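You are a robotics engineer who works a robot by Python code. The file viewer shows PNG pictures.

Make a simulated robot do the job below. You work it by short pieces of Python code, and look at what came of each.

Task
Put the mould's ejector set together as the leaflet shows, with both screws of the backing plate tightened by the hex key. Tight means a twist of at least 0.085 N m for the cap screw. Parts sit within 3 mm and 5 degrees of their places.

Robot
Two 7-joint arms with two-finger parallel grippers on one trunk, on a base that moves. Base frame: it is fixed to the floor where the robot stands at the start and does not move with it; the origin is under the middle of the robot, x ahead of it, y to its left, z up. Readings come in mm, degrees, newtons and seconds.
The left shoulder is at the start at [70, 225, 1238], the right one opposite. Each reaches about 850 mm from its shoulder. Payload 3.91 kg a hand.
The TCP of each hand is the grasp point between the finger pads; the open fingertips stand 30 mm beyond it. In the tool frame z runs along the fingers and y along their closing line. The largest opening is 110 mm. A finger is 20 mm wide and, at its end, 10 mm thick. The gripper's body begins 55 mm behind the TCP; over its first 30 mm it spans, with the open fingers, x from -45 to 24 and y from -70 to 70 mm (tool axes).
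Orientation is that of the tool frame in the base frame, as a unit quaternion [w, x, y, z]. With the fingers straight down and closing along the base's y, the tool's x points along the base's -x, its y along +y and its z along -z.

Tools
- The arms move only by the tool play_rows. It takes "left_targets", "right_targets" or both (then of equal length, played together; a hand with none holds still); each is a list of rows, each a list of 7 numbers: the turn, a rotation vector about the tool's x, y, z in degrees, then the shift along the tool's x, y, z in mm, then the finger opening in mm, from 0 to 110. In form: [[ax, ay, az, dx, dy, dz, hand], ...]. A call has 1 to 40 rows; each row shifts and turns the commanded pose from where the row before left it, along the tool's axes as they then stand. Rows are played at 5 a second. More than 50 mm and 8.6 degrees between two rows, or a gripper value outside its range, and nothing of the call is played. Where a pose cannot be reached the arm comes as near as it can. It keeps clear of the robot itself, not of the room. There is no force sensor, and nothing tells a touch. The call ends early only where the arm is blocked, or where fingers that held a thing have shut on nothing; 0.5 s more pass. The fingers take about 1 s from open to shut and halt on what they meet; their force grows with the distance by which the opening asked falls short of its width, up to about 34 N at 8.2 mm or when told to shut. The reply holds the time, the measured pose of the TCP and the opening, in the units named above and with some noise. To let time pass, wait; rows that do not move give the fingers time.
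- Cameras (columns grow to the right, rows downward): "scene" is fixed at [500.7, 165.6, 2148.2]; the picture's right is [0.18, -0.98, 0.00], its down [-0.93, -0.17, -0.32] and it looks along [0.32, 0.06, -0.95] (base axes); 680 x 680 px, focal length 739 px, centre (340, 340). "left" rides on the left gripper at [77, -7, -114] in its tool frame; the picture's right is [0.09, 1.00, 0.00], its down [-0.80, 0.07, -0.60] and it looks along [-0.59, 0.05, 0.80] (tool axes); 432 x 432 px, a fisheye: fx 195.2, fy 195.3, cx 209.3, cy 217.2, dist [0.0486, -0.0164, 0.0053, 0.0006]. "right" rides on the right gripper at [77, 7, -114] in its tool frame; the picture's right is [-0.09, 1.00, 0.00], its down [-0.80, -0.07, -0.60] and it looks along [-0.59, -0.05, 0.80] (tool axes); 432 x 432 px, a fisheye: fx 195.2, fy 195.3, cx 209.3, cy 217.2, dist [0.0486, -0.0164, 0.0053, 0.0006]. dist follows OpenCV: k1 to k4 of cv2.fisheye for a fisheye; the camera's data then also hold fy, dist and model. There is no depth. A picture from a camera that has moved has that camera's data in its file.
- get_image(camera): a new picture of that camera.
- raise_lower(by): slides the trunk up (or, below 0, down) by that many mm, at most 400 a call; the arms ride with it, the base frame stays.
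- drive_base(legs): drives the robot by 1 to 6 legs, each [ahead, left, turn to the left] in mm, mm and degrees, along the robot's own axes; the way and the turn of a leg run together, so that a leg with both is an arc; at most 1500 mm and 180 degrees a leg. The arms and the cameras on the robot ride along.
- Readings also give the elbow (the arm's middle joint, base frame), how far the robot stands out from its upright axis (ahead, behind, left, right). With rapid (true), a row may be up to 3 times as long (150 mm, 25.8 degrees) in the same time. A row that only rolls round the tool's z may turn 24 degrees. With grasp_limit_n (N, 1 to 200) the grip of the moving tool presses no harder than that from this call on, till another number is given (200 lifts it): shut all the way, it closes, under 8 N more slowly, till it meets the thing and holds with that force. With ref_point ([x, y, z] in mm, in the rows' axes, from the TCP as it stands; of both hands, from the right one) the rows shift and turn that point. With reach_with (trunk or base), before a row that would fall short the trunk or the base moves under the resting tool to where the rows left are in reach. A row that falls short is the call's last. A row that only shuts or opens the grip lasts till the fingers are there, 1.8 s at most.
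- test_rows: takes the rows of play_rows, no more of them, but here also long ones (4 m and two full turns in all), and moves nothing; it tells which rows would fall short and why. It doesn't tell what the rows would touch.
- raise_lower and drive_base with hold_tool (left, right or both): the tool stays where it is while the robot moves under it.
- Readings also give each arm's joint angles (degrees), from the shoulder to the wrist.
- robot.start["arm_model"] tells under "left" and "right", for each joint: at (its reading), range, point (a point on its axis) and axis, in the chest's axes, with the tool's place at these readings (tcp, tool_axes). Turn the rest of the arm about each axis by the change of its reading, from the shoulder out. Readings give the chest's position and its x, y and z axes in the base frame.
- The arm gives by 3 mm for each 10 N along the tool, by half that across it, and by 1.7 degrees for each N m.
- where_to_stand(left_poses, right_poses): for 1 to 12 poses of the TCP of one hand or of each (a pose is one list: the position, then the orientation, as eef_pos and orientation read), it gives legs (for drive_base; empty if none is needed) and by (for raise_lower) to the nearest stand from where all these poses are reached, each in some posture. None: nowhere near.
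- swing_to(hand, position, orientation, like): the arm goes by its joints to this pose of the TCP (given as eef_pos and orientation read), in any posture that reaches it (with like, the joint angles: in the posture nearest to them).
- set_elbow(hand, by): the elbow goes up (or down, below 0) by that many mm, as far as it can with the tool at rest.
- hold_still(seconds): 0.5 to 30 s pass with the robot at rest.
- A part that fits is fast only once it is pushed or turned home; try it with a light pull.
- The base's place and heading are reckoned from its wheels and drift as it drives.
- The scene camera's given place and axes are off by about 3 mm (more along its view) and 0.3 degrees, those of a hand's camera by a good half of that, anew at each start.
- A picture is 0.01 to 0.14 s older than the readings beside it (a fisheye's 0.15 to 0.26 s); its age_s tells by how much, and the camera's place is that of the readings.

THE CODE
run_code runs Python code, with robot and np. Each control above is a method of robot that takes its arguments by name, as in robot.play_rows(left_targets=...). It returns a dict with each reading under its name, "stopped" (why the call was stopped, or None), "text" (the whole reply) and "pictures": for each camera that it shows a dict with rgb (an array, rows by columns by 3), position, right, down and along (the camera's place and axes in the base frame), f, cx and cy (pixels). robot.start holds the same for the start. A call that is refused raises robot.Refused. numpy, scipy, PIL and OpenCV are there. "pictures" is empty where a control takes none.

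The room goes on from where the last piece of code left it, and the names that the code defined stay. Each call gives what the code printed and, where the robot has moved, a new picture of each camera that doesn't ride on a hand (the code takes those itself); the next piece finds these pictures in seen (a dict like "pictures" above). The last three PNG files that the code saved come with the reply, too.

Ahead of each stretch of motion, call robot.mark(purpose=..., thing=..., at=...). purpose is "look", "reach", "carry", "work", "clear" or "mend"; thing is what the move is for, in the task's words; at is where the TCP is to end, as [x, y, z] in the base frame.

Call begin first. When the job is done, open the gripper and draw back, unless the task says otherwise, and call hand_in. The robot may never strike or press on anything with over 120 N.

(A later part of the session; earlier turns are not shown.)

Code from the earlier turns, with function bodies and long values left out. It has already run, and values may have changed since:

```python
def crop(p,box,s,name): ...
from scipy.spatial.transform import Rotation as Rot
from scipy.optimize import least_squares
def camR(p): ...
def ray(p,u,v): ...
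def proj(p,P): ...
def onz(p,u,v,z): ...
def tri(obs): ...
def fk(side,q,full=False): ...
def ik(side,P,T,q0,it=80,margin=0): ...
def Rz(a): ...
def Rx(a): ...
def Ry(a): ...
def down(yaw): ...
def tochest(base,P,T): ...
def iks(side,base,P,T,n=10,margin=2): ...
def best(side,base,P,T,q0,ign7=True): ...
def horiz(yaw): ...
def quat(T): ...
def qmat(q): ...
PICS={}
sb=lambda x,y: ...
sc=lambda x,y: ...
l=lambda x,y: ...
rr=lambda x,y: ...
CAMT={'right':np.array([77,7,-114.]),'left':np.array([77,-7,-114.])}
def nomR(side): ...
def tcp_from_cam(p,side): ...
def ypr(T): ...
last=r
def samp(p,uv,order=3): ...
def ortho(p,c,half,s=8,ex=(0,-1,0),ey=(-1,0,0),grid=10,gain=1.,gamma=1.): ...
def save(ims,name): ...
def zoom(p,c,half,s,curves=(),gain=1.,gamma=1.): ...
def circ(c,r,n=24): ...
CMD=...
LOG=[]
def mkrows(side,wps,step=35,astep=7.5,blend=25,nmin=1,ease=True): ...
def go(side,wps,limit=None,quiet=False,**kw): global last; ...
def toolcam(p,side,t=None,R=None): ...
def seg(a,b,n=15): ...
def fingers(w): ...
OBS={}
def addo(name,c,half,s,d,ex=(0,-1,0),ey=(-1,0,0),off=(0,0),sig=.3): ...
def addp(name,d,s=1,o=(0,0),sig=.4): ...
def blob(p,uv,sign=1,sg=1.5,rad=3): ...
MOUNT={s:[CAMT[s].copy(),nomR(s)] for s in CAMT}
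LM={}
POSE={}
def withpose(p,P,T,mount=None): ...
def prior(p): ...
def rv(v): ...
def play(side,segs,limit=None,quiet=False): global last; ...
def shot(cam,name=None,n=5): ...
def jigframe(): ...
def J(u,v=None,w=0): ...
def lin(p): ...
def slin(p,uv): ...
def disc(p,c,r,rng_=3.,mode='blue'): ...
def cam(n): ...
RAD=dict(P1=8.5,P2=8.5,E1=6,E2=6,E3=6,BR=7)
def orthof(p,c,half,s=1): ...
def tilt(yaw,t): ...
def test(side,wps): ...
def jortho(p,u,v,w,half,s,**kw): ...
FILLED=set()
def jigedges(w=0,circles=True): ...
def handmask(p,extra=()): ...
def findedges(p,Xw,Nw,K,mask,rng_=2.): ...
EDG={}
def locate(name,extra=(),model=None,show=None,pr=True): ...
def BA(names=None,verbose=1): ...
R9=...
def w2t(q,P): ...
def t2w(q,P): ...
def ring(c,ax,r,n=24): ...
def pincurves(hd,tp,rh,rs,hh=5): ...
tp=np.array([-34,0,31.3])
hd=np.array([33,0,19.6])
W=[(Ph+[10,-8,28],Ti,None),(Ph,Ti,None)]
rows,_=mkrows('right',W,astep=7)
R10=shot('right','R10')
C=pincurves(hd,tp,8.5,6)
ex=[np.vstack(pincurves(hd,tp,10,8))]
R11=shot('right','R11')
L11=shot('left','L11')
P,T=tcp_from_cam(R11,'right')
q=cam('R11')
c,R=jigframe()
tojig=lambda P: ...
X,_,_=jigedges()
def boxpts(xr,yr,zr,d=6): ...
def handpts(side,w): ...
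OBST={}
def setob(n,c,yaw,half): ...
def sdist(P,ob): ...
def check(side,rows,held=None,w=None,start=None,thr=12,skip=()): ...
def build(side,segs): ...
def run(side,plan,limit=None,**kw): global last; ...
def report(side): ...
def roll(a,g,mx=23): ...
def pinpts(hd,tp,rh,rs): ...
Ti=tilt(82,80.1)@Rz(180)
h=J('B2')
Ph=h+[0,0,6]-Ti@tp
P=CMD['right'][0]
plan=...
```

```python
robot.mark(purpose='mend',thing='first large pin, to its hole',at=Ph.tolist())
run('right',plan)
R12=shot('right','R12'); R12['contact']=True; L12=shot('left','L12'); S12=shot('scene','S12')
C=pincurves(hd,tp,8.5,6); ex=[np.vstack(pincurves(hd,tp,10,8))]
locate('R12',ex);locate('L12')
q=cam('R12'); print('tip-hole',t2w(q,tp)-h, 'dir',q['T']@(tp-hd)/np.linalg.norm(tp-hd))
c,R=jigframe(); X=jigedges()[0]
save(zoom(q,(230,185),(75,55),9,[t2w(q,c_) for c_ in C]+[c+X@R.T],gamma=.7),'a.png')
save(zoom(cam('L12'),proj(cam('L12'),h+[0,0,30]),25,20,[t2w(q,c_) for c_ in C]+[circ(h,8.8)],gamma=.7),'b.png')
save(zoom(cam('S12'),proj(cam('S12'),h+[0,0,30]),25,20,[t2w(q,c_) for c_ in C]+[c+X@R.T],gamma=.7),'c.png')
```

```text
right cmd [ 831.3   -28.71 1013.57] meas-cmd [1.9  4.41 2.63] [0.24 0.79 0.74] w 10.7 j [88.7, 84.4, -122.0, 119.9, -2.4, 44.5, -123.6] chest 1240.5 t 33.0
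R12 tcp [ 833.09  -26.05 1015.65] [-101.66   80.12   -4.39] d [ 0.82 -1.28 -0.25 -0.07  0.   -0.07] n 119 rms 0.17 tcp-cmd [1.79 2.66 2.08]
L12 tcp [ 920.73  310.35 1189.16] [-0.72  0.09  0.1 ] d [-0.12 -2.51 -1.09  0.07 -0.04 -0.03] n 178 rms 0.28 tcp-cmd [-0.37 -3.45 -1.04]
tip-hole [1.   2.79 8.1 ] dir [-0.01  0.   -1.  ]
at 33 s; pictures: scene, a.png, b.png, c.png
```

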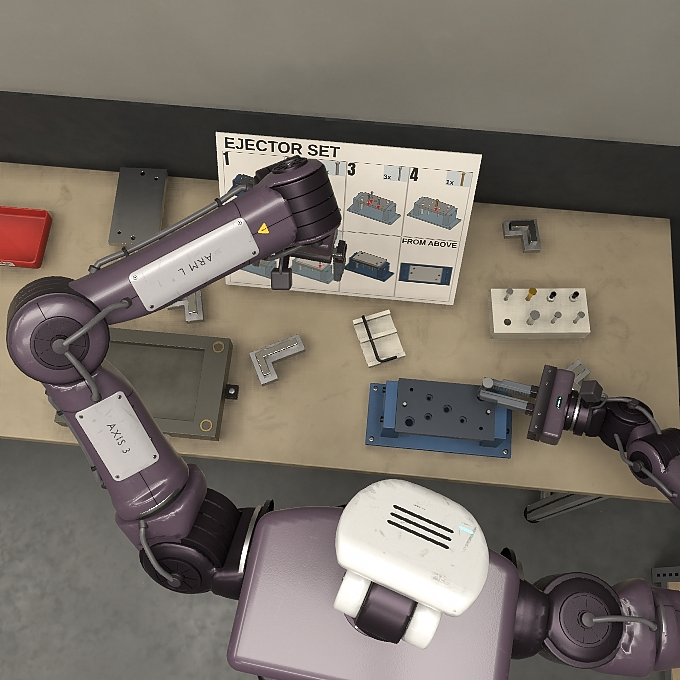

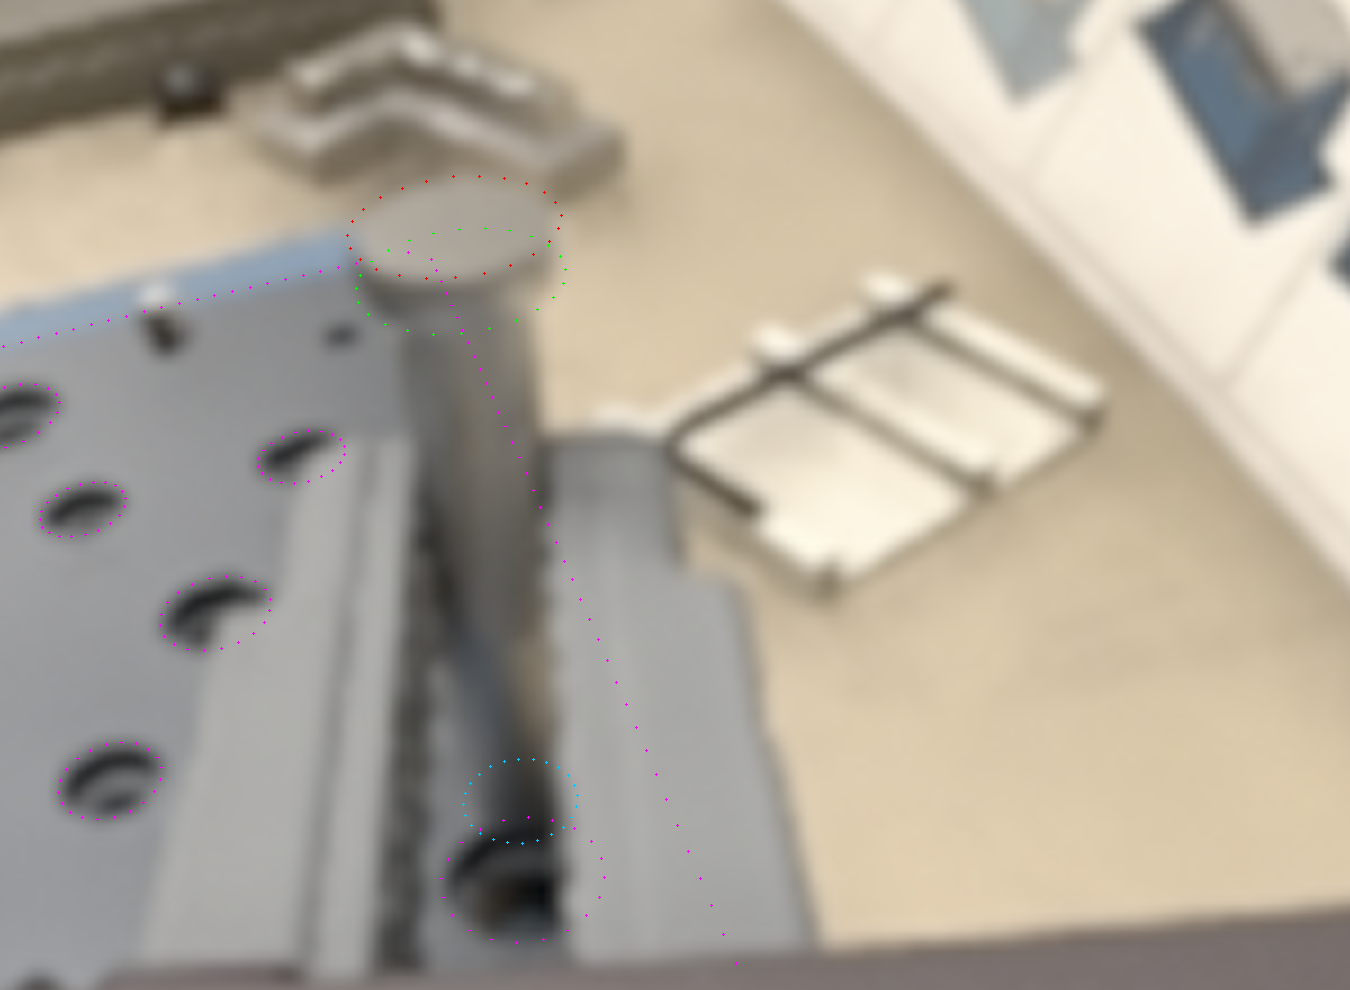

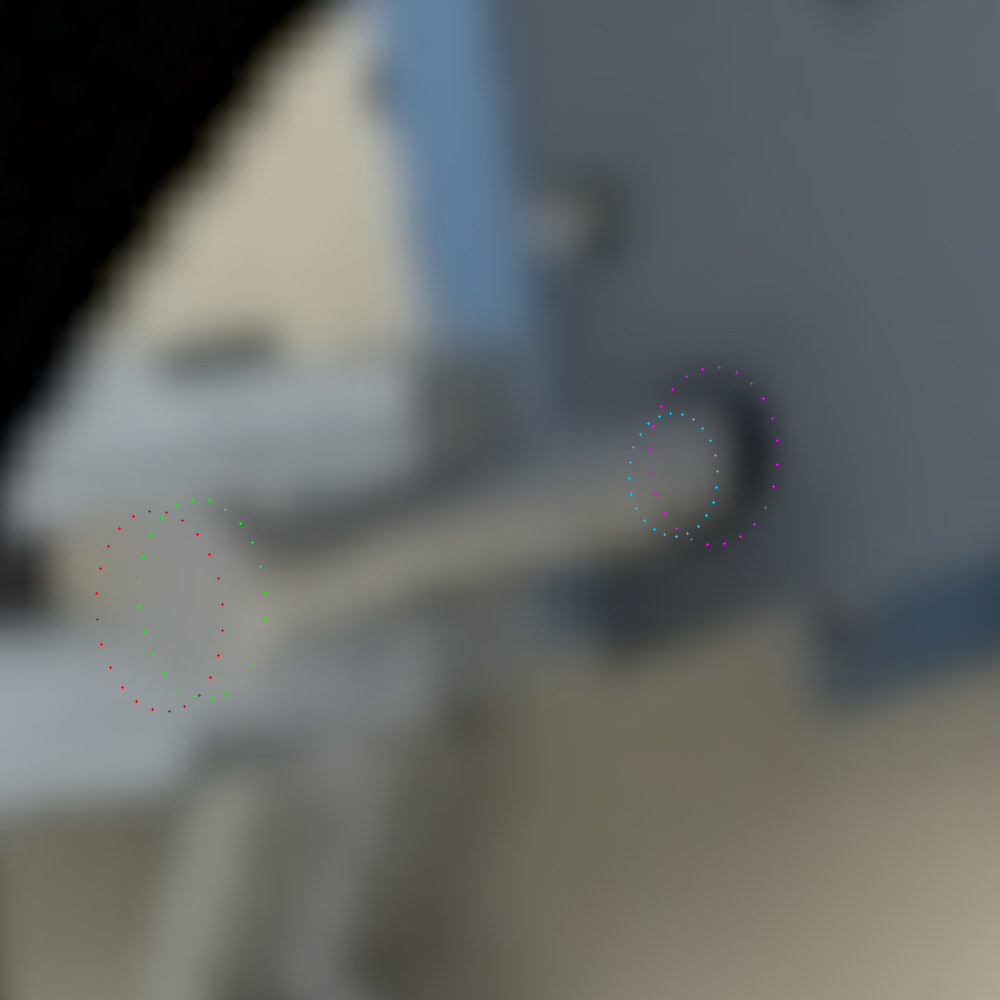

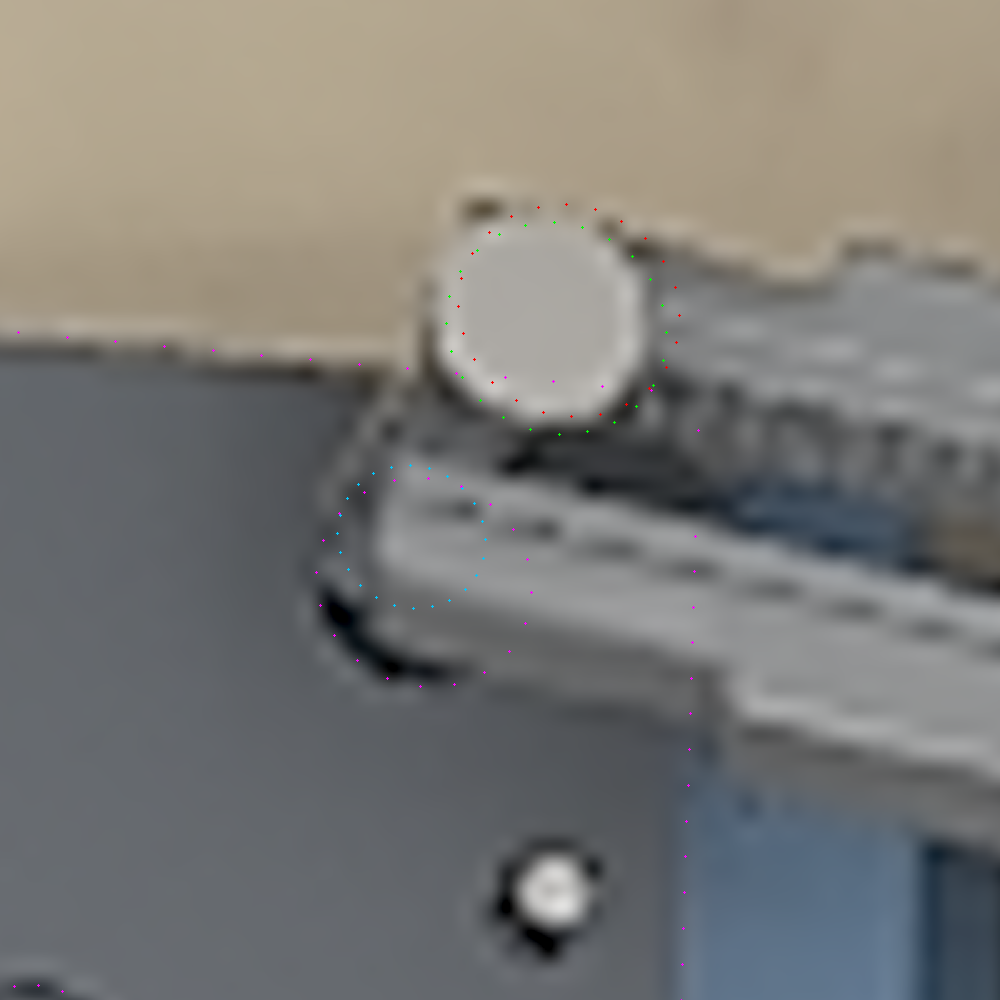

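```python
def locscene(name,umax=90,model=None):
    p=PICS[name]; X,N,K=jigedges() if model is None else model; c,R=jigframe(); sel=X[:,0]<umax; X,N,K=X[sel],N[sel],K[sel]; Xw=c+X@R.T; Nw=N@R.T; x=np.zeros(2)
    mk=lambda x:withpose(p,POSE['S0']['tcp']+[x[0],x[1],0],POSE['S0']['T'])
    for rg in (1.5,1):
        ok,uv,n=findedges(mk(x),Xw,Nw,K,np.ones((680,680)),rg)
        s=least_squares(lambda x:((proj(mk(x),Xw[ok])-uv[ok])*n[ok]).sum(1)/.3,x,loss='soft_l1'); x=s.x
    print('scene shift',x,ok.sum()); EDG[name]=(X[ok],uv[ok],n[ok]); return mk(x)
q0=locscene('S0'); OBS['S0'].pop('bBL');OBS['R1'].pop('bBL')
for n in ('L9','L12'): PICS[n]['free']=True
BA(verbose=0)
S12c=cam('S12'); q=cam('R12'); h=J('B2')
cs=disc(S12c,t2w(q,hd),8.3,mode='any'); us=proj(S12c,cs); print(cs,t2w(q,hd))
ur=proj(q,t2w(q,hd))+[-.2,.6]
X,res=tri([(S12c,*us),(q,*ur)]); print('head',X,res,w2t(q,X),X-h)
dd=q['T']@(tp-hd); print('tip-hole',X+dd-h, t2w(q,tp)-h)
```

```text
scene shift [-0.1   0.13] 220
mount R [ 0.38 -0.   -1.91  0.07  0.1   0.02] [0.4  0.28 0.58 0.07 0.08 0.1 ]
mount L [ 0.68 -0.03 -0.4   0.07  0.06  0.03] [0.8  0.46 0.99 0.13 0.13 0.12]
jig [802.47  51.38 969.23] -84.84816678826645
[ 835.1     1.04 1044.93] [ 836.28   -0.44 1044.93]
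head [ 836.04    0.88 1043.73] [ 0.03 -0.36 -0.15  0.07] [32.03 -0.38 21.07] [ 1.47  4.84 74.5 ]
tip-hole [0.6  5.07 6.49] [0.83 3.75 7.7 ]
at 33 s; pictures: none, as the robot has not moved
```

```python
tp=np.array([-34.7,0,32.3]); hd=np.array([32.3,0,20.6])
q=cam('R12'); CMD['right']=[q['tcp'].copy(),q['T'].copy(),0.]
Ph=h-Ti@tp
plan=build('right',[([(Ph+[0,0,3],Ti,None),(Ph+[0,0,-2.5],Ti,None)],dict(step=6,blend=1,ease=False))])
check('right',plan[0],None,w=10.7)
robot.mark(purpose='carry',thing='first large pin',at=(Ph+[0,0,-15]).tolist())
run('right',plan)
R13=shot('right','R13'); R13['contact']=True; L13=shot('left','L13'); S13=shot('scene','S13')
C=pincurves(hd,tp,8.5,6); ex=[np.vstack(pincurves(hd,tp,10,8))]
locate('R13',ex);locate('L13')
q=cam('R13'); print('tip-hole',t2w(q,tp)-h, 'dir',q['T']@(tp-hd))
print(disc(cam('S13'),t2w(q,hd),8.3,mode='any')-h)
c,R=jigframe(); X=jigedges()[0]
save(zoom(q,(210,195),(35,50),12,[t2w(q,c_) for c_ in C]+[c+X@R.T],gamma=.7),'a.png')
save(zoom(cam('L13'),proj(cam('L13'),h+[0,0,30]),25,20,[t2w(q,c_) for c_ in C]+[circ(h,8.8)],gamma=.7),'b.png')
check('right',build('right',[([(Ph+[0,0,-16],Ti,None)],dict(step=6))])[0],None,w=30)
```

```text
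rows 2 clearance {} end [ 830.97  -29.56 1006.47]
right cmd [ 830.97  -29.56 1006.47] meas-cmd [ 0.13  0.36 -1.17] [-0.22  0.01 -0.05] w 10.7 j [87.4, 84.4, -122.6, 119.2, -1.4, 44.1, -125.3] chest 1240.5 t 33.8
R13 tcp [ 831.64  -28.97 1006.6 ] [-98.04  79.95   0.12] d [ 0.6  -0.03  0.99  0.03  0.05 -0.09] n 155 rms 0.19 tcp-cmd [0.67 0.59 0.13]
L13 tcp [ 920.25  310.44 1189.46] [-0.73  0.12  0.09] d [-0.76 -2.43 -0.72  0.06 -0.   -0.04] n 178 rms 0.26 tcp-cmd [-0.85 -3.36 -0.74]
tip-hole [ 0.73  0.48 -2.44] dir [ -0.    -0.18 -68.01]
[ 0.37  1.05 65.58]
rows 4 clearance {('fing', 'dB'): (3.9, 3), ('fing', 'jig'): (9.3, 3), ('fing', 'supp'): (10.3, 3)} end [830.97 -29.56 992.97]
at 34 s; pictures: scene, a.png, b.png
```

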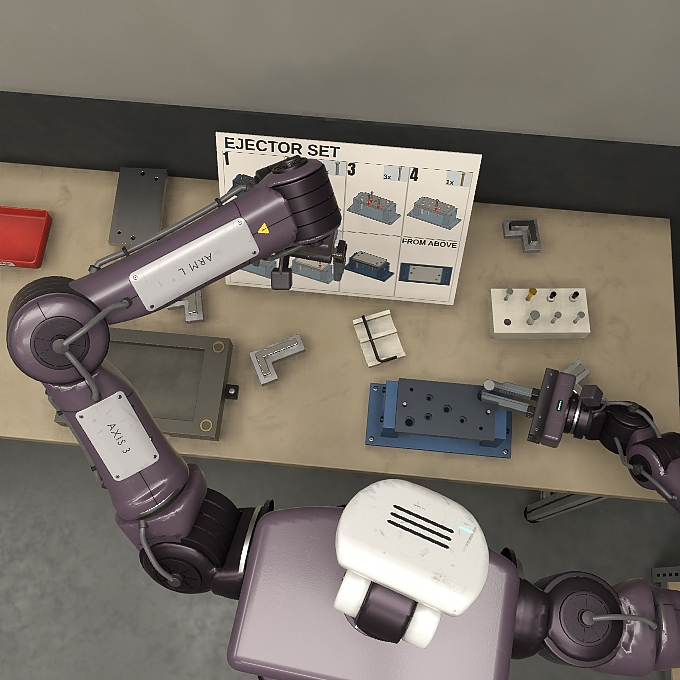

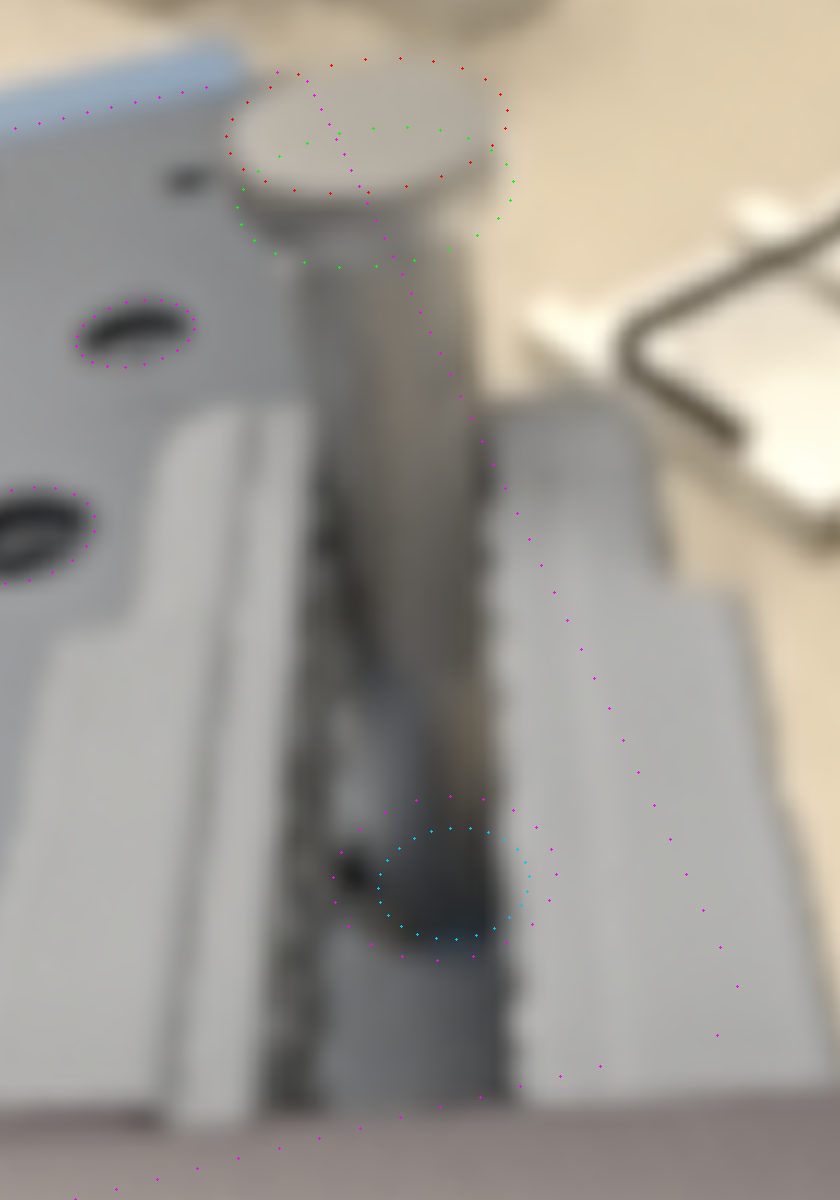

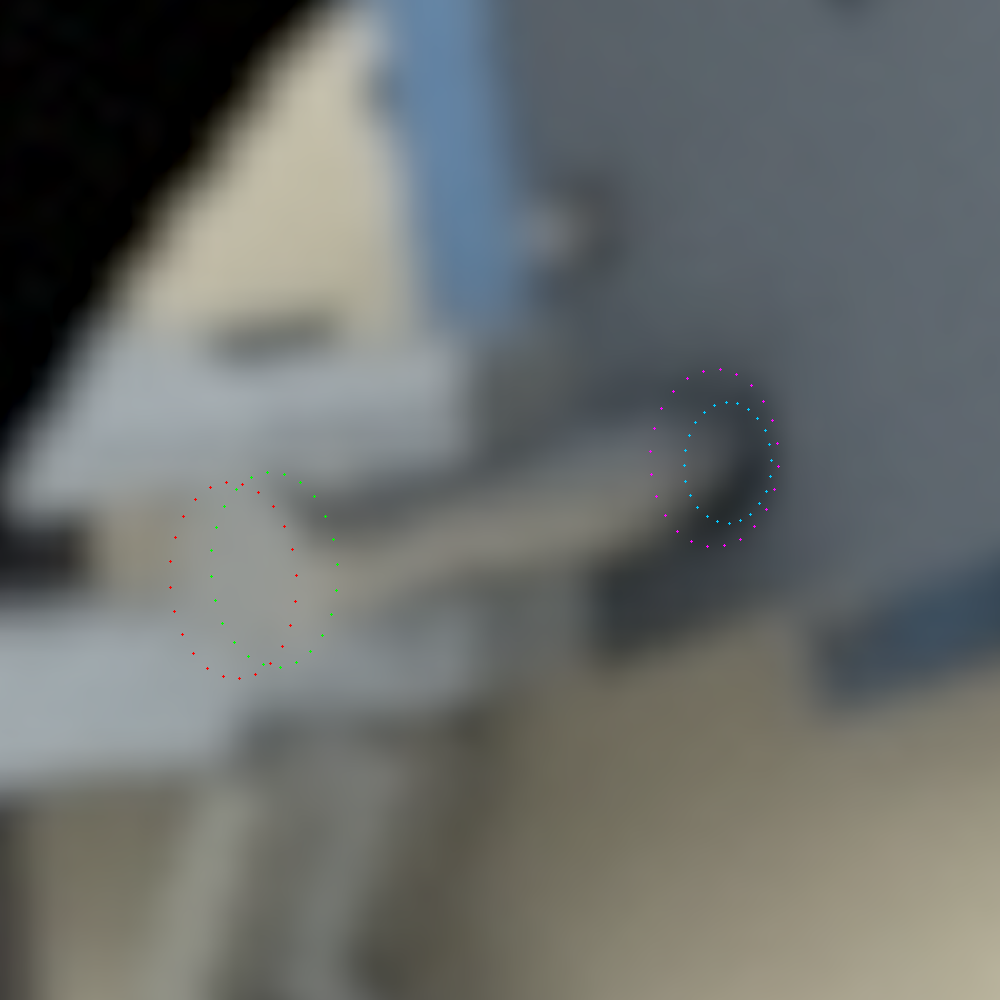

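```python
Ph2=Ph+[-.5,-.6,0]
run('right',build('right',[([(Ph2+[0,0,-4],Ti,None),(Ph2+[0,0,-11],Ti,None)],dict(step=3,blend=.5))]))
R14=shot('right','R14'); R14['contact']=True; S14=shot('scene','S14')
locate('R14',ex); q=cam('R14'); print('tip-hole',t2w(q,tp)-h, 'dir',q['T']@(tp-hd))
print(disc(cam('S14'),t2w(q,hd),8.3,mode='any')-h)
save([zoom(toolcam(p,'right',*MOUNT['right']),(209,190),(25,45),11,C,gamma=.8) for p in (R13,R14)],'c.png')
```

```text
right cmd [830.47 -30.16 997.97] meas-cmd [-0.77  1.46 -1.47] [-0.22  0.01 -0.05] w 10.7 j [86.2, 83.5, -123.1, 118.2, -0.2, 44.2, -126.0] chest 1240.5 t 34.8
R14 tcp [830.69 -28.92 998.44] [-97.64  80.07   0.5 ] d [ 0.55  0.05  1.46  0.07  0.04 -0.05] n 159 rms 0.19 tcp-cmd [0.22 1.24 0.47]
tip-hole [ -0.17   0.61 -10.54] dir [  0.1   -0.04 -68.01]
[-1.05  1.05 57.48]
at 35 s; pictures: scene, c.png
```

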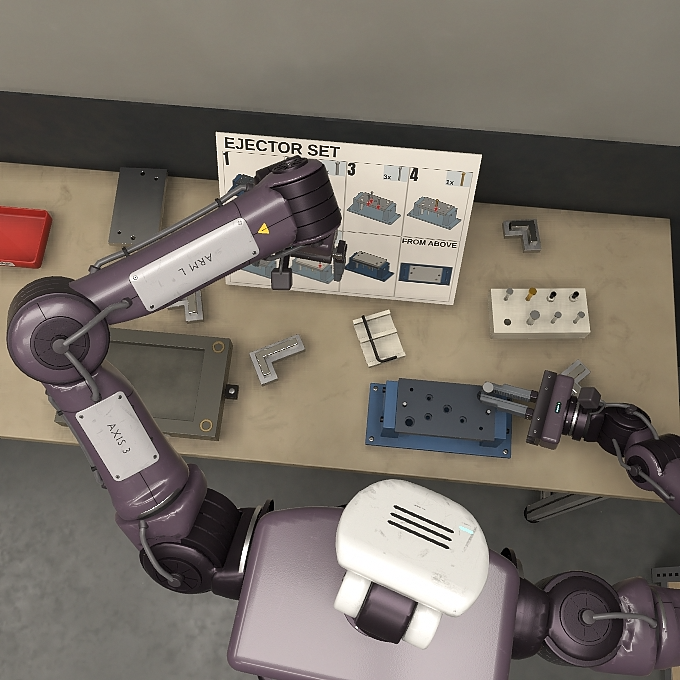

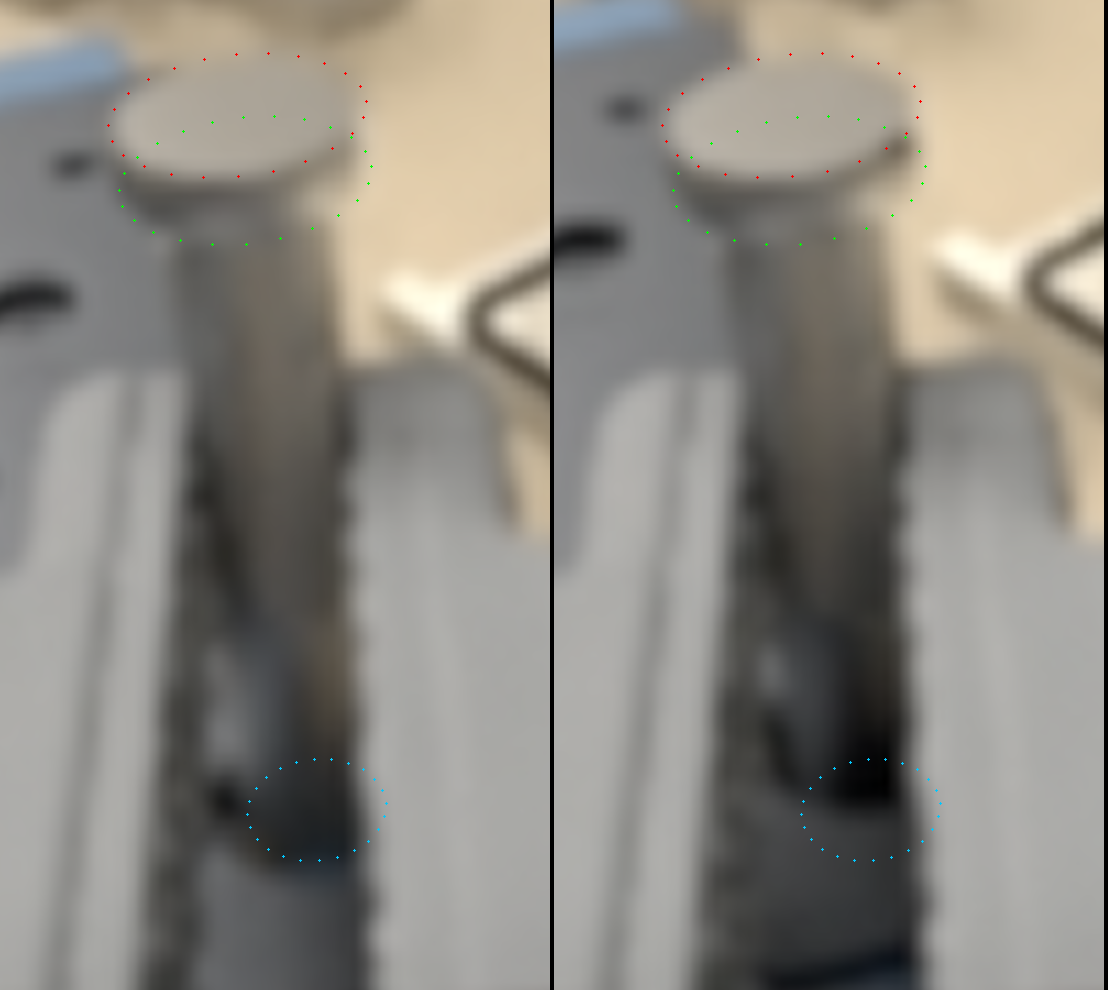

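```python
plan=build('right',[([(Ph2+[0,0,-17.5],Ti,None)],dict(step=4)),26])
check('right',plan[0],None,w=26)
run('right',plan)
R15=shot('right','R15'); R15['contact']=True; S15=shot('scene','S15'); L15=shot('left','L15')
crop(R15,(130,120,290,250),7,'a.png'); save(zoom(cam('L15'),proj(cam('L15'),h+[0,0,30]),25,16,gamma=.7),'b.png')
```

```text
rows 4 clearance {('fing', 'dB'): (2.4, 3), ('fing', 'jig'): (7.8, 3), ('fing', 'supp'): (8.8, 3)} end [830.47 -30.16 991.47]
right cmd [830.47 -30.16 991.47] meas-cmd [-1.67 -0.94 -1.57] [-0.1  -0.01 -0.17] w 25.7 j [85.2, 82.9, -123.4, 117.5, 0.8, 44.4, -126.5] chest 1240.5 t 36.1
at 36 s; pictures: scene, a.png, b.png
```

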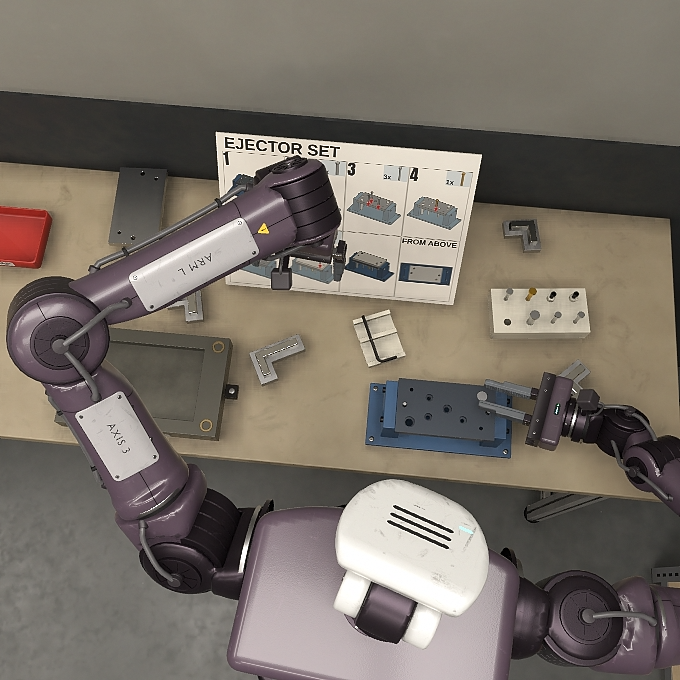

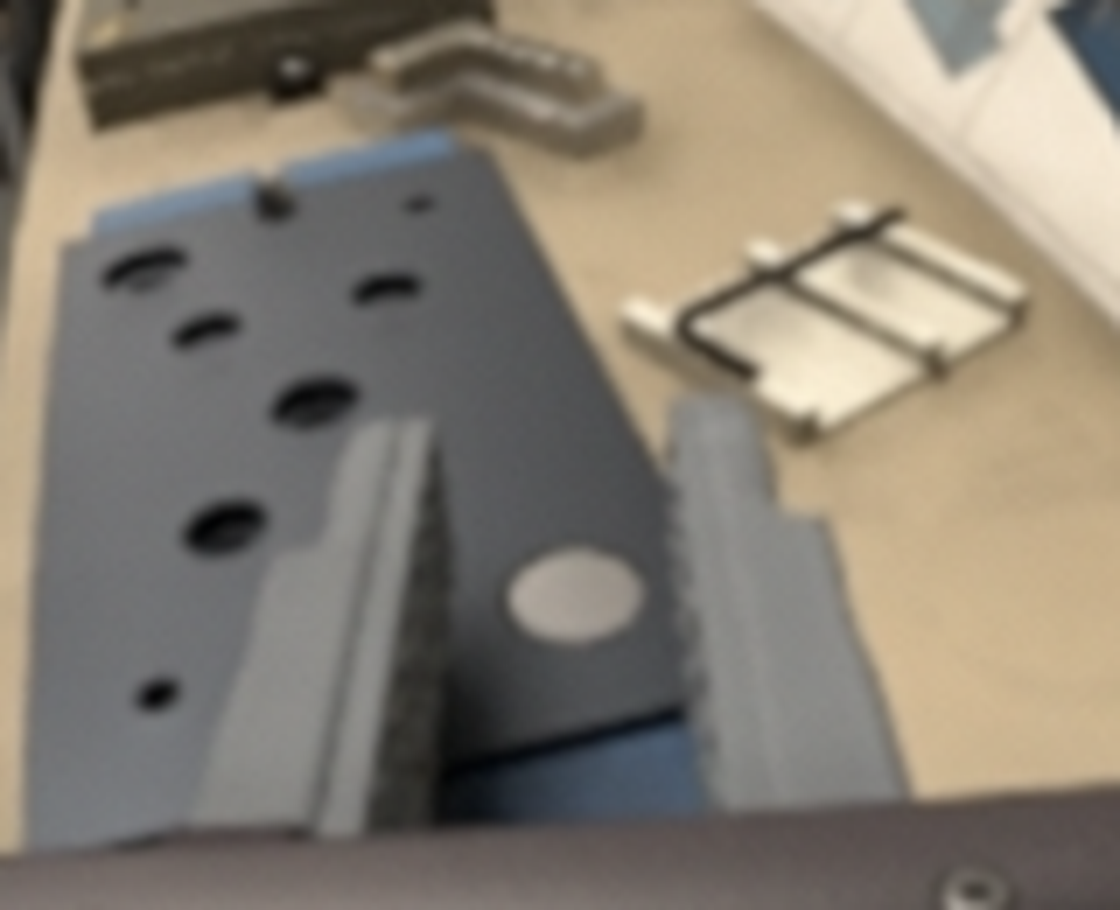

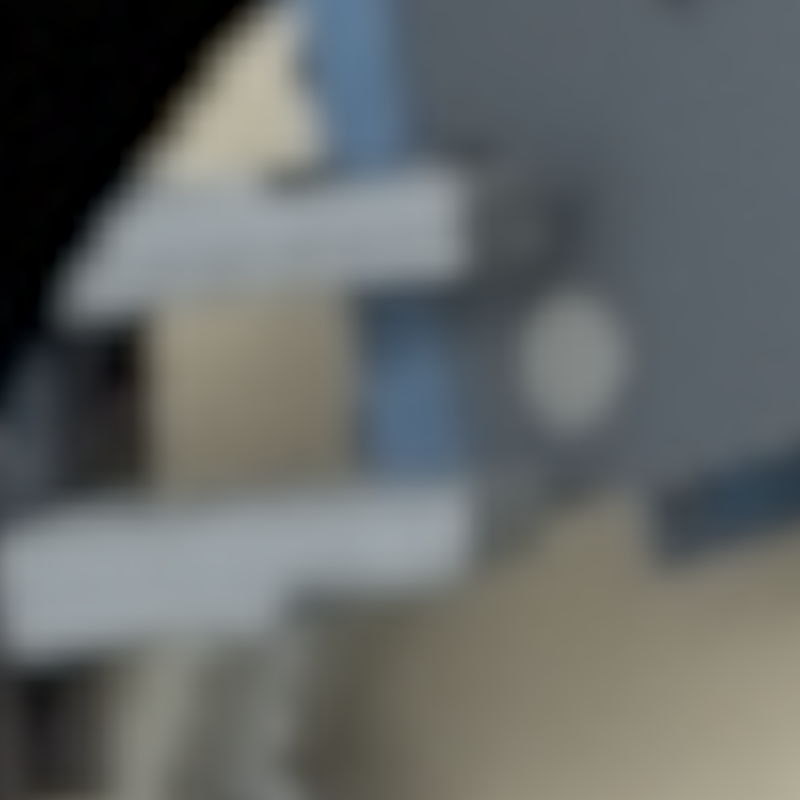

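```python
FILLED.add('B2'); locate('R15'); print(LM['P2'])
T2=down(-79); Pp=LM['P2']+[0,0,46]; P=CMD['right'][0]
plan=build('right',[([(P+[3,-3,28],None,None),(Pp+[-10,0,25],T2,32),(Pp,T2,32)],dict(step=30,astep=8))])
check('right',plan[0]); print(robot.test_rows(right_targets=plan[0])['text'],T2)
```

```text
R15 tcp [830.24 -29.55 990.18] [-97.91  80.06   0.25] d [ 1.79  1.06  0.25  0.01  0.   -0.  ] n 182 rms 0.18 tcp-cmd [-0.23  0.61 -1.29]
[1000.79  -78.19  950.4 ]
rows 14 clearance {('fing', 'dB'): (6.6, 0)} end [1000.79  -78.19  996.4 ]
every row is in reach [[-0.19  0.98  0.  ]
 [ 0.98  0.19  0.  ]
 [ 0.    0.   -1.  ]]
at 36 s; pictures: scene
```

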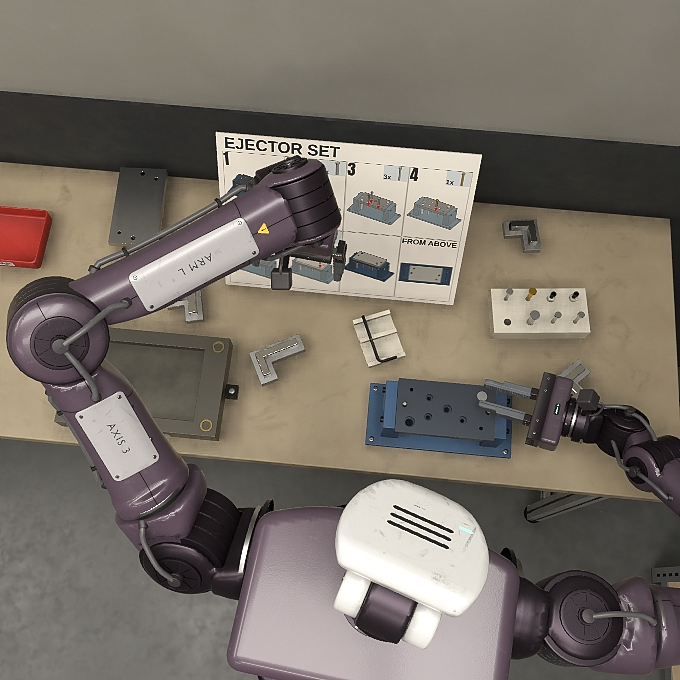

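```python
robot.mark(purpose='reach',thing='second large pin',at=Pp.tolist())
run('right',plan)
R16=shot('right','R16'); R16['contact']=True
p=cam('R16')
def rackobs(n,ks):
    p=cam(n)
    for k in ks:
        c=disc(p,LM[k],RAD[k],mode='any' if k!='BR' else 'blue'); print(k,(c-LM[k])[:2],end='; '); addp(n,{k:proj(p,c)},sig=.35)
    print()
rackobs('R16',['P2','E1','E2','E3','BR'])
locate('R16')
crop(R16,(0,0,432,432),2.5,'a.png'); save(zoom(cam('R16'),(225,185),(70,60),9,[circ(LM[k],RAD[k]) for k in RAD if k!='P1']),'b.png')
```

```text
right cmd [1000.79  -78.19  996.4 ] meas-cmd [ 1.71 -1.01 -0.8 ] [-0.25  0.06 -0.38] w 31.5 j [113.5, 29.0, -124.1, 82.2, -70.8, 22.8, -140.2] chest 1238.1 t 39.7
P2 [-2.36 -0.94]; E1 [-2.26 -1.18]; E2 [-3.5   3.46]; E3 [-2.26 -1.02]; BR [-1.68 -0.6 ]; 
R16 tcp [1003.85  -76.8   996.92] [-79.46  -0.19  -0.07] d [ 2.11  1.33  0.55 -0.03 -0.03 -0.12] n 29 rms 0.23 tcp-cmd [3.06 1.38 0.51]
at 40 s; pictures: scene, a.png, b.png
```

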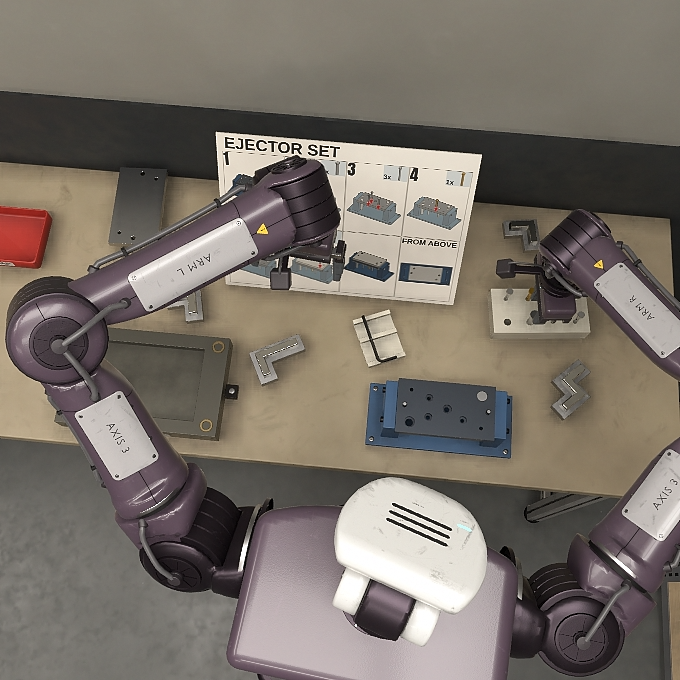

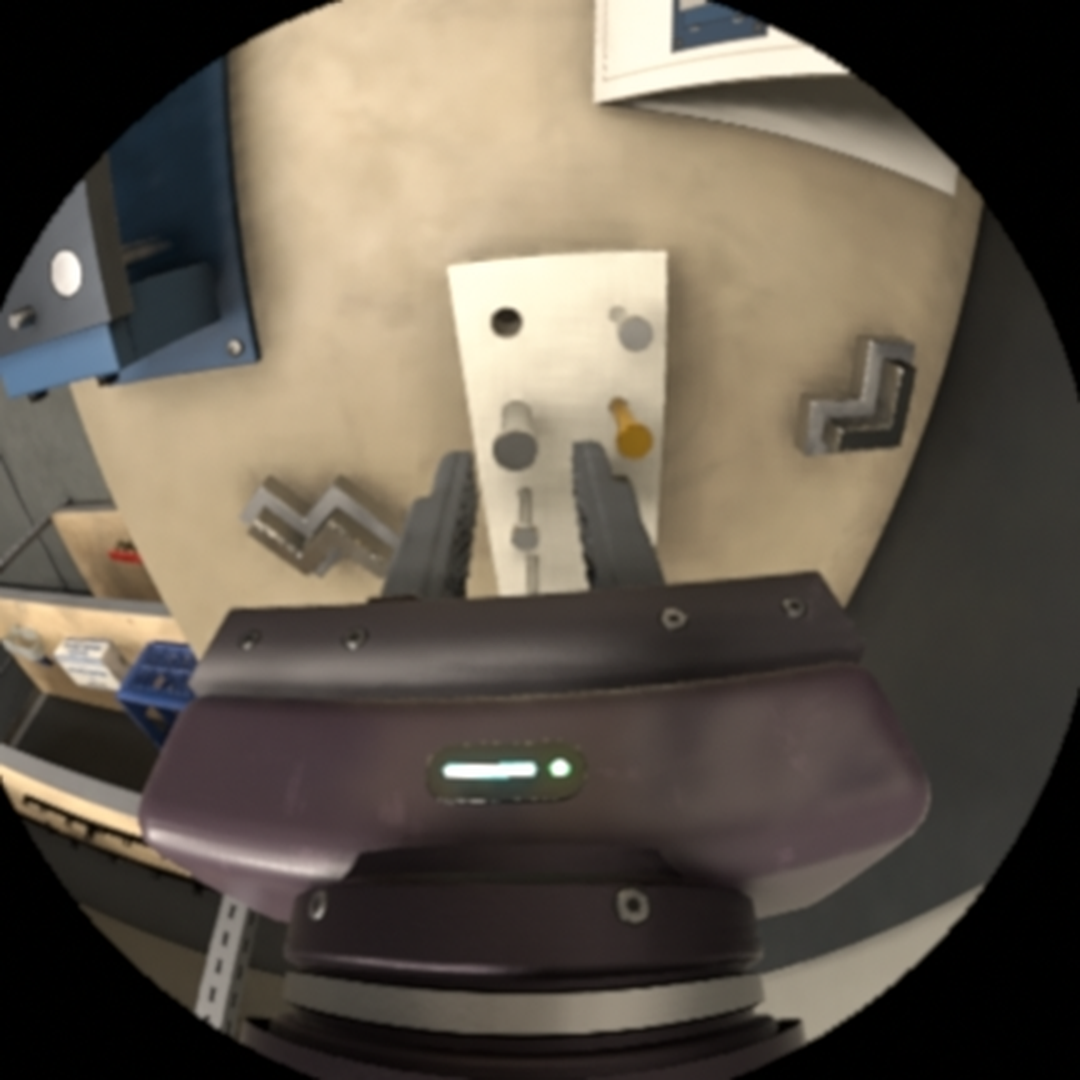

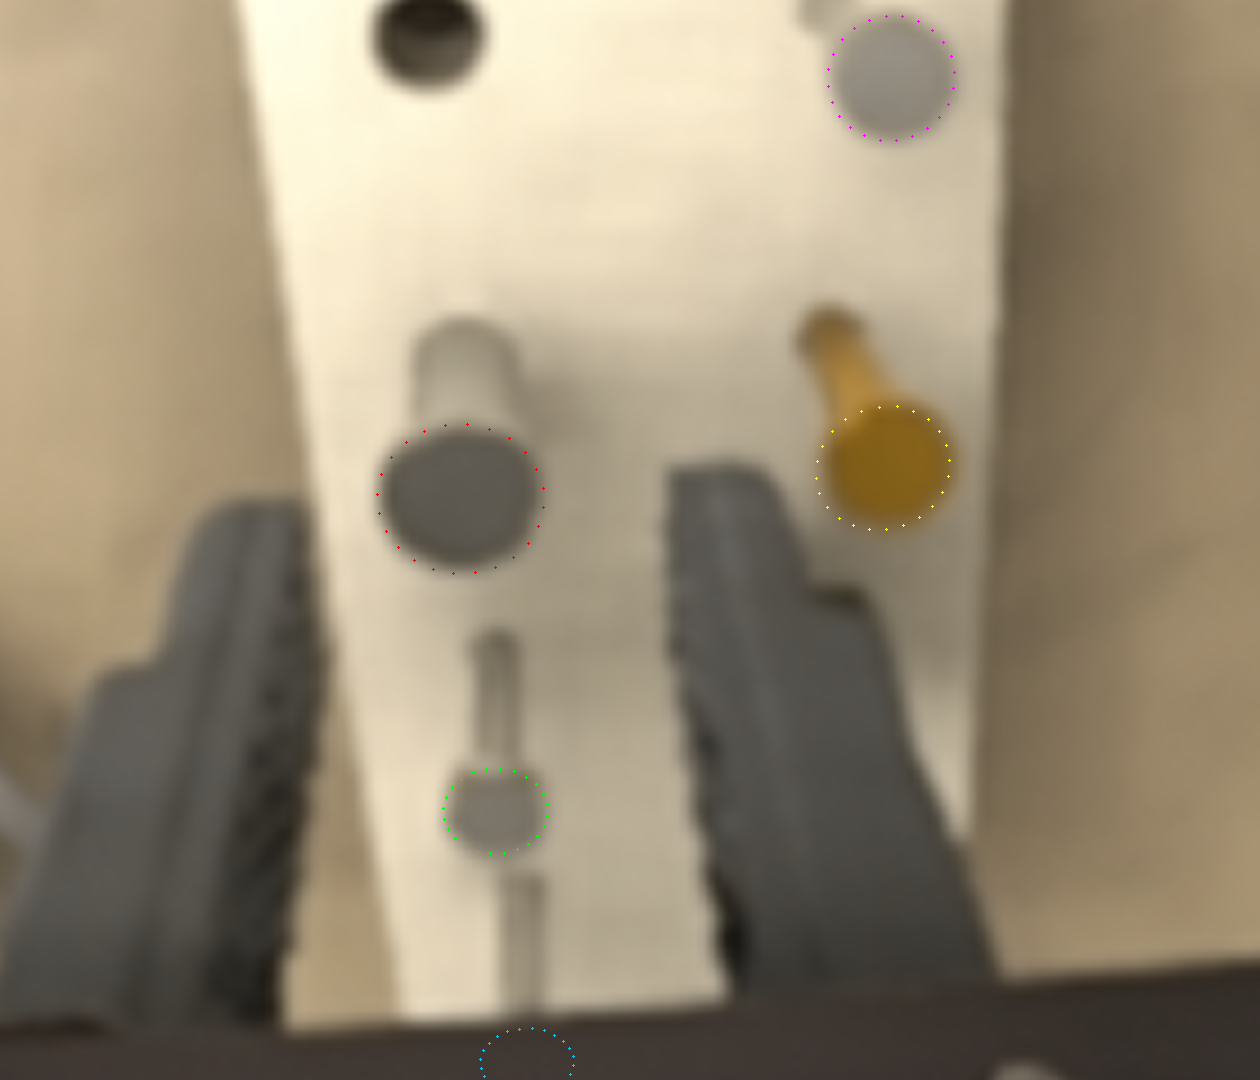

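```python
OBS['R16'].pop('E2'); q=locate('R16')
def sync(side,name): q=cam(name); CMD[side]=[q['tcp'].copy(),q['T'].copy(),CMD[side][2]]
sync('right','R16')
G=LM['P2']+[0,0,12]
robot.mark(purpose='reach',thing='second large pin',at=G.tolist())
plan=build('right',[([(G+[0,0,22],T2,30),(G,T2,27)],dict(step=14,blend=4)),0]); check('right',plan[0][:-1])
run('right',plan,limit=15)
R17=shot('right','R17'); R17['contact']=True
robot.mark(purpose='carry',thing='second large pin',at=J('B1',35).tolist())
run('right',build('right',[([(G+[0,0,22],T2,None)],dict(step=8))]))
R18=shot('right','R18'); R18['contact']=True; L18=shot('left','L18')
hd=np.array([0,0,12.]); tp=np.array([0,0,80.]); C=pincurves(hd,tp,8.5,6)
save([zoom(toolcam(p,'right',*MOUNT['right']),(209,185),(28,38),12,C,gamma=.8) for p in (R17,R18)],'c.png')
```

```text
R16 tcp [1003.74  -76.88  996.72] [-79.48  -0.16  -0.08] d [ 2.01  1.25  0.36  0.01 -0.01 -0.14] n 29 rms 0.23 tcp-cmd [2.96 1.31 0.32]
rows 4 clearance {('fing', 'P2'): (4.9, 3), ('fing', 'BR'): (11.7, 1)} end [1000.79  -78.19  962.4 ]
right cmd [1000.79  -78.19  962.4 ] meas-cmd [-2.79 -1.41 -1.3 ] [-0.06 -0.25  0.12] w 16.1 j [109.9, 30.0, -124.6, 83.5, -67.3, 19.3, -139.5] chest 1238.1 t 42.9
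right cmd [1000.79  -78.19  984.4 ] meas-cmd [-3.99 -0.61 -1.3 ] [-0.15 -0.18  0.12] w 16.1 j [112.3, 30.2, -123.9, 84.2, -69.7, 20.8, -139.7] chest 1238.1 t 44.7
at 45 s; pictures: scene, c.png
```

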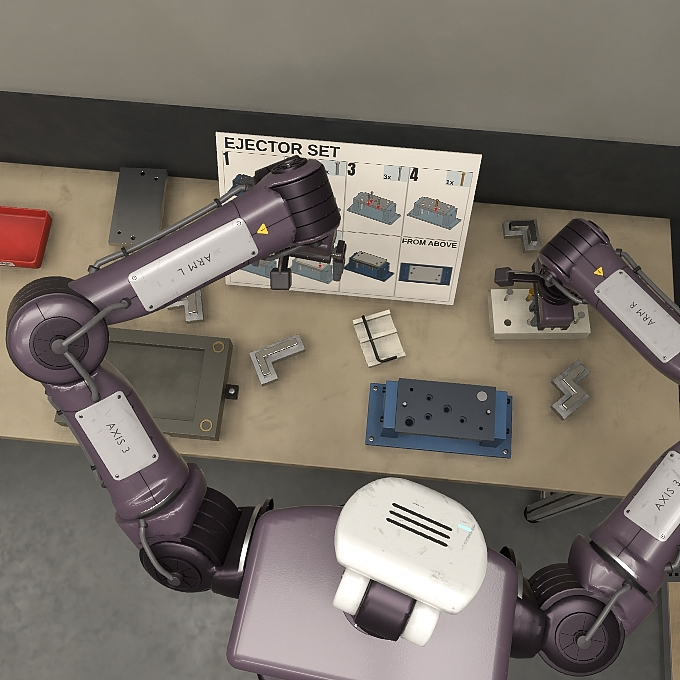

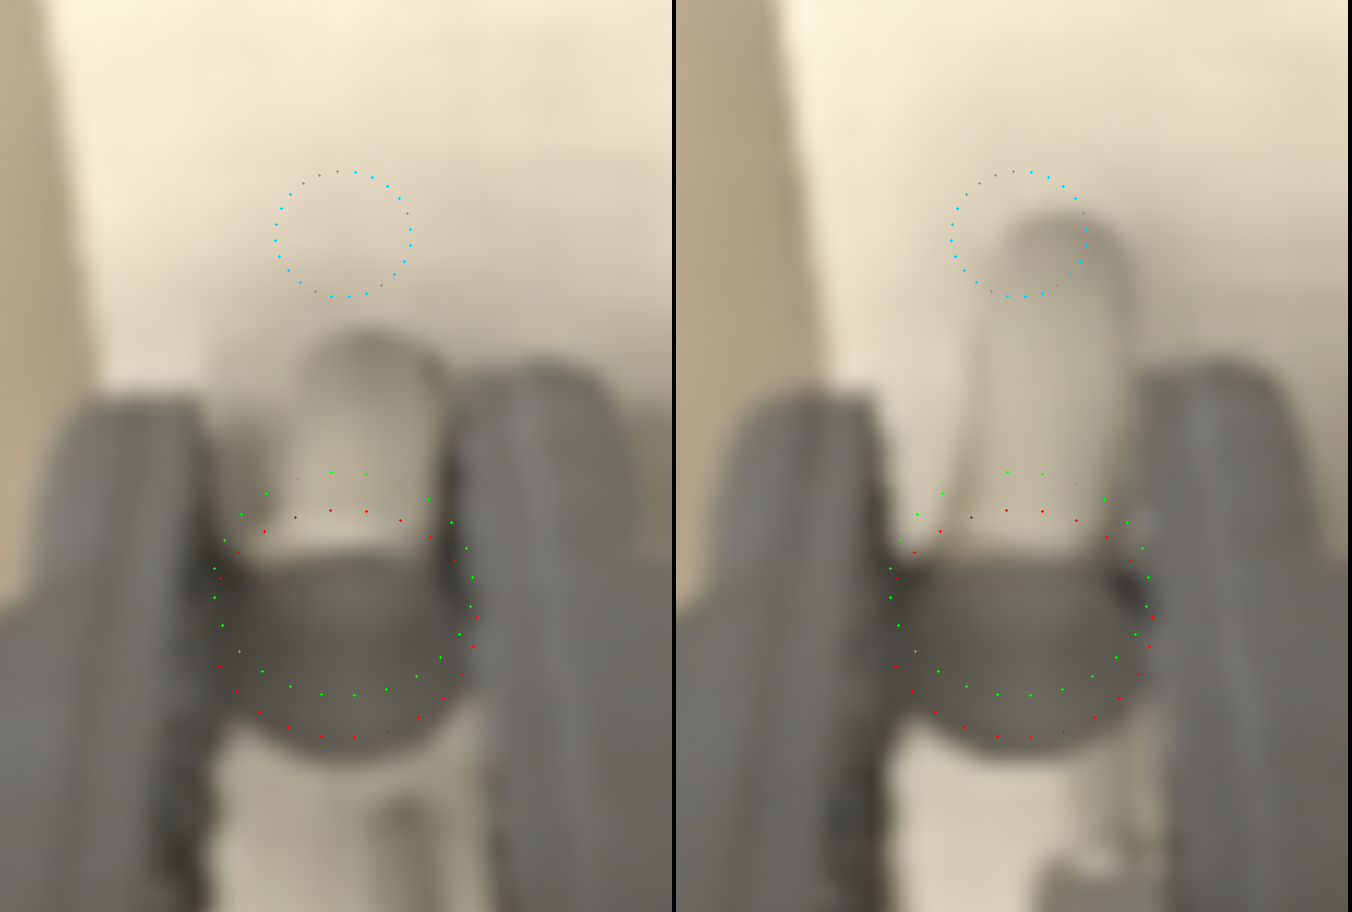

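```python
R19=shot('right','R19'); R19['contact']=True; print(tcp_from_cam(R18,'right')[0],tcp_from_cam(R19,'right')[0],R16['n'],R17['n'],R18['n'],R19['n'])
for n in ('R17','R18','R19'):
    rackobs(n,['E3','BR']); locate(n)
crop(R19,(0,0,432,432),2.5,'a.png')
save([ortho(cam(n),(1001,-65,913.5),(40,25),9) for n in ('R16','R19')],'b.png')
```

```text
[995.67 -78.16 982.94] [995.67 -78.16 982.94] 5 5 5 5
E3 [-0.94 -2.86]; BR [-0.44 -2.18]; 
R17 tcp [998.   -76.81 961.08] [-78.91  -0.08   0.24] d [ 0.61  2.76 -0.07 -0.01 -0.05 -0.14] n 8 rms 0.13 tcp-cmd [-2.79  1.38 -1.32]
E3 [-1.26 -0.44]; BR [-0.6   0.32]; 
R18 tcp [996.76 -77.94 983.62] [-78.91  -0.15   0.13] d [ 0.52  0.54  0.6   0.   -0.02 -0.15] n 24 rms 0.20 tcp-cmd [-4.03  0.25 -0.79]
E3 [-1.26 -0.44]; BR [-0.6   0.32]; 
R19 tcp [996.76 -77.97 983.61] [-78.91  -0.15   0.13] d [ 0.53  0.52  0.58  0.   -0.02 -0.14] n 23 rms 0.17 tcp-cmd [-4.03  0.22 -0.8 ]
at 45 s; pictures: a.png, b.png
```

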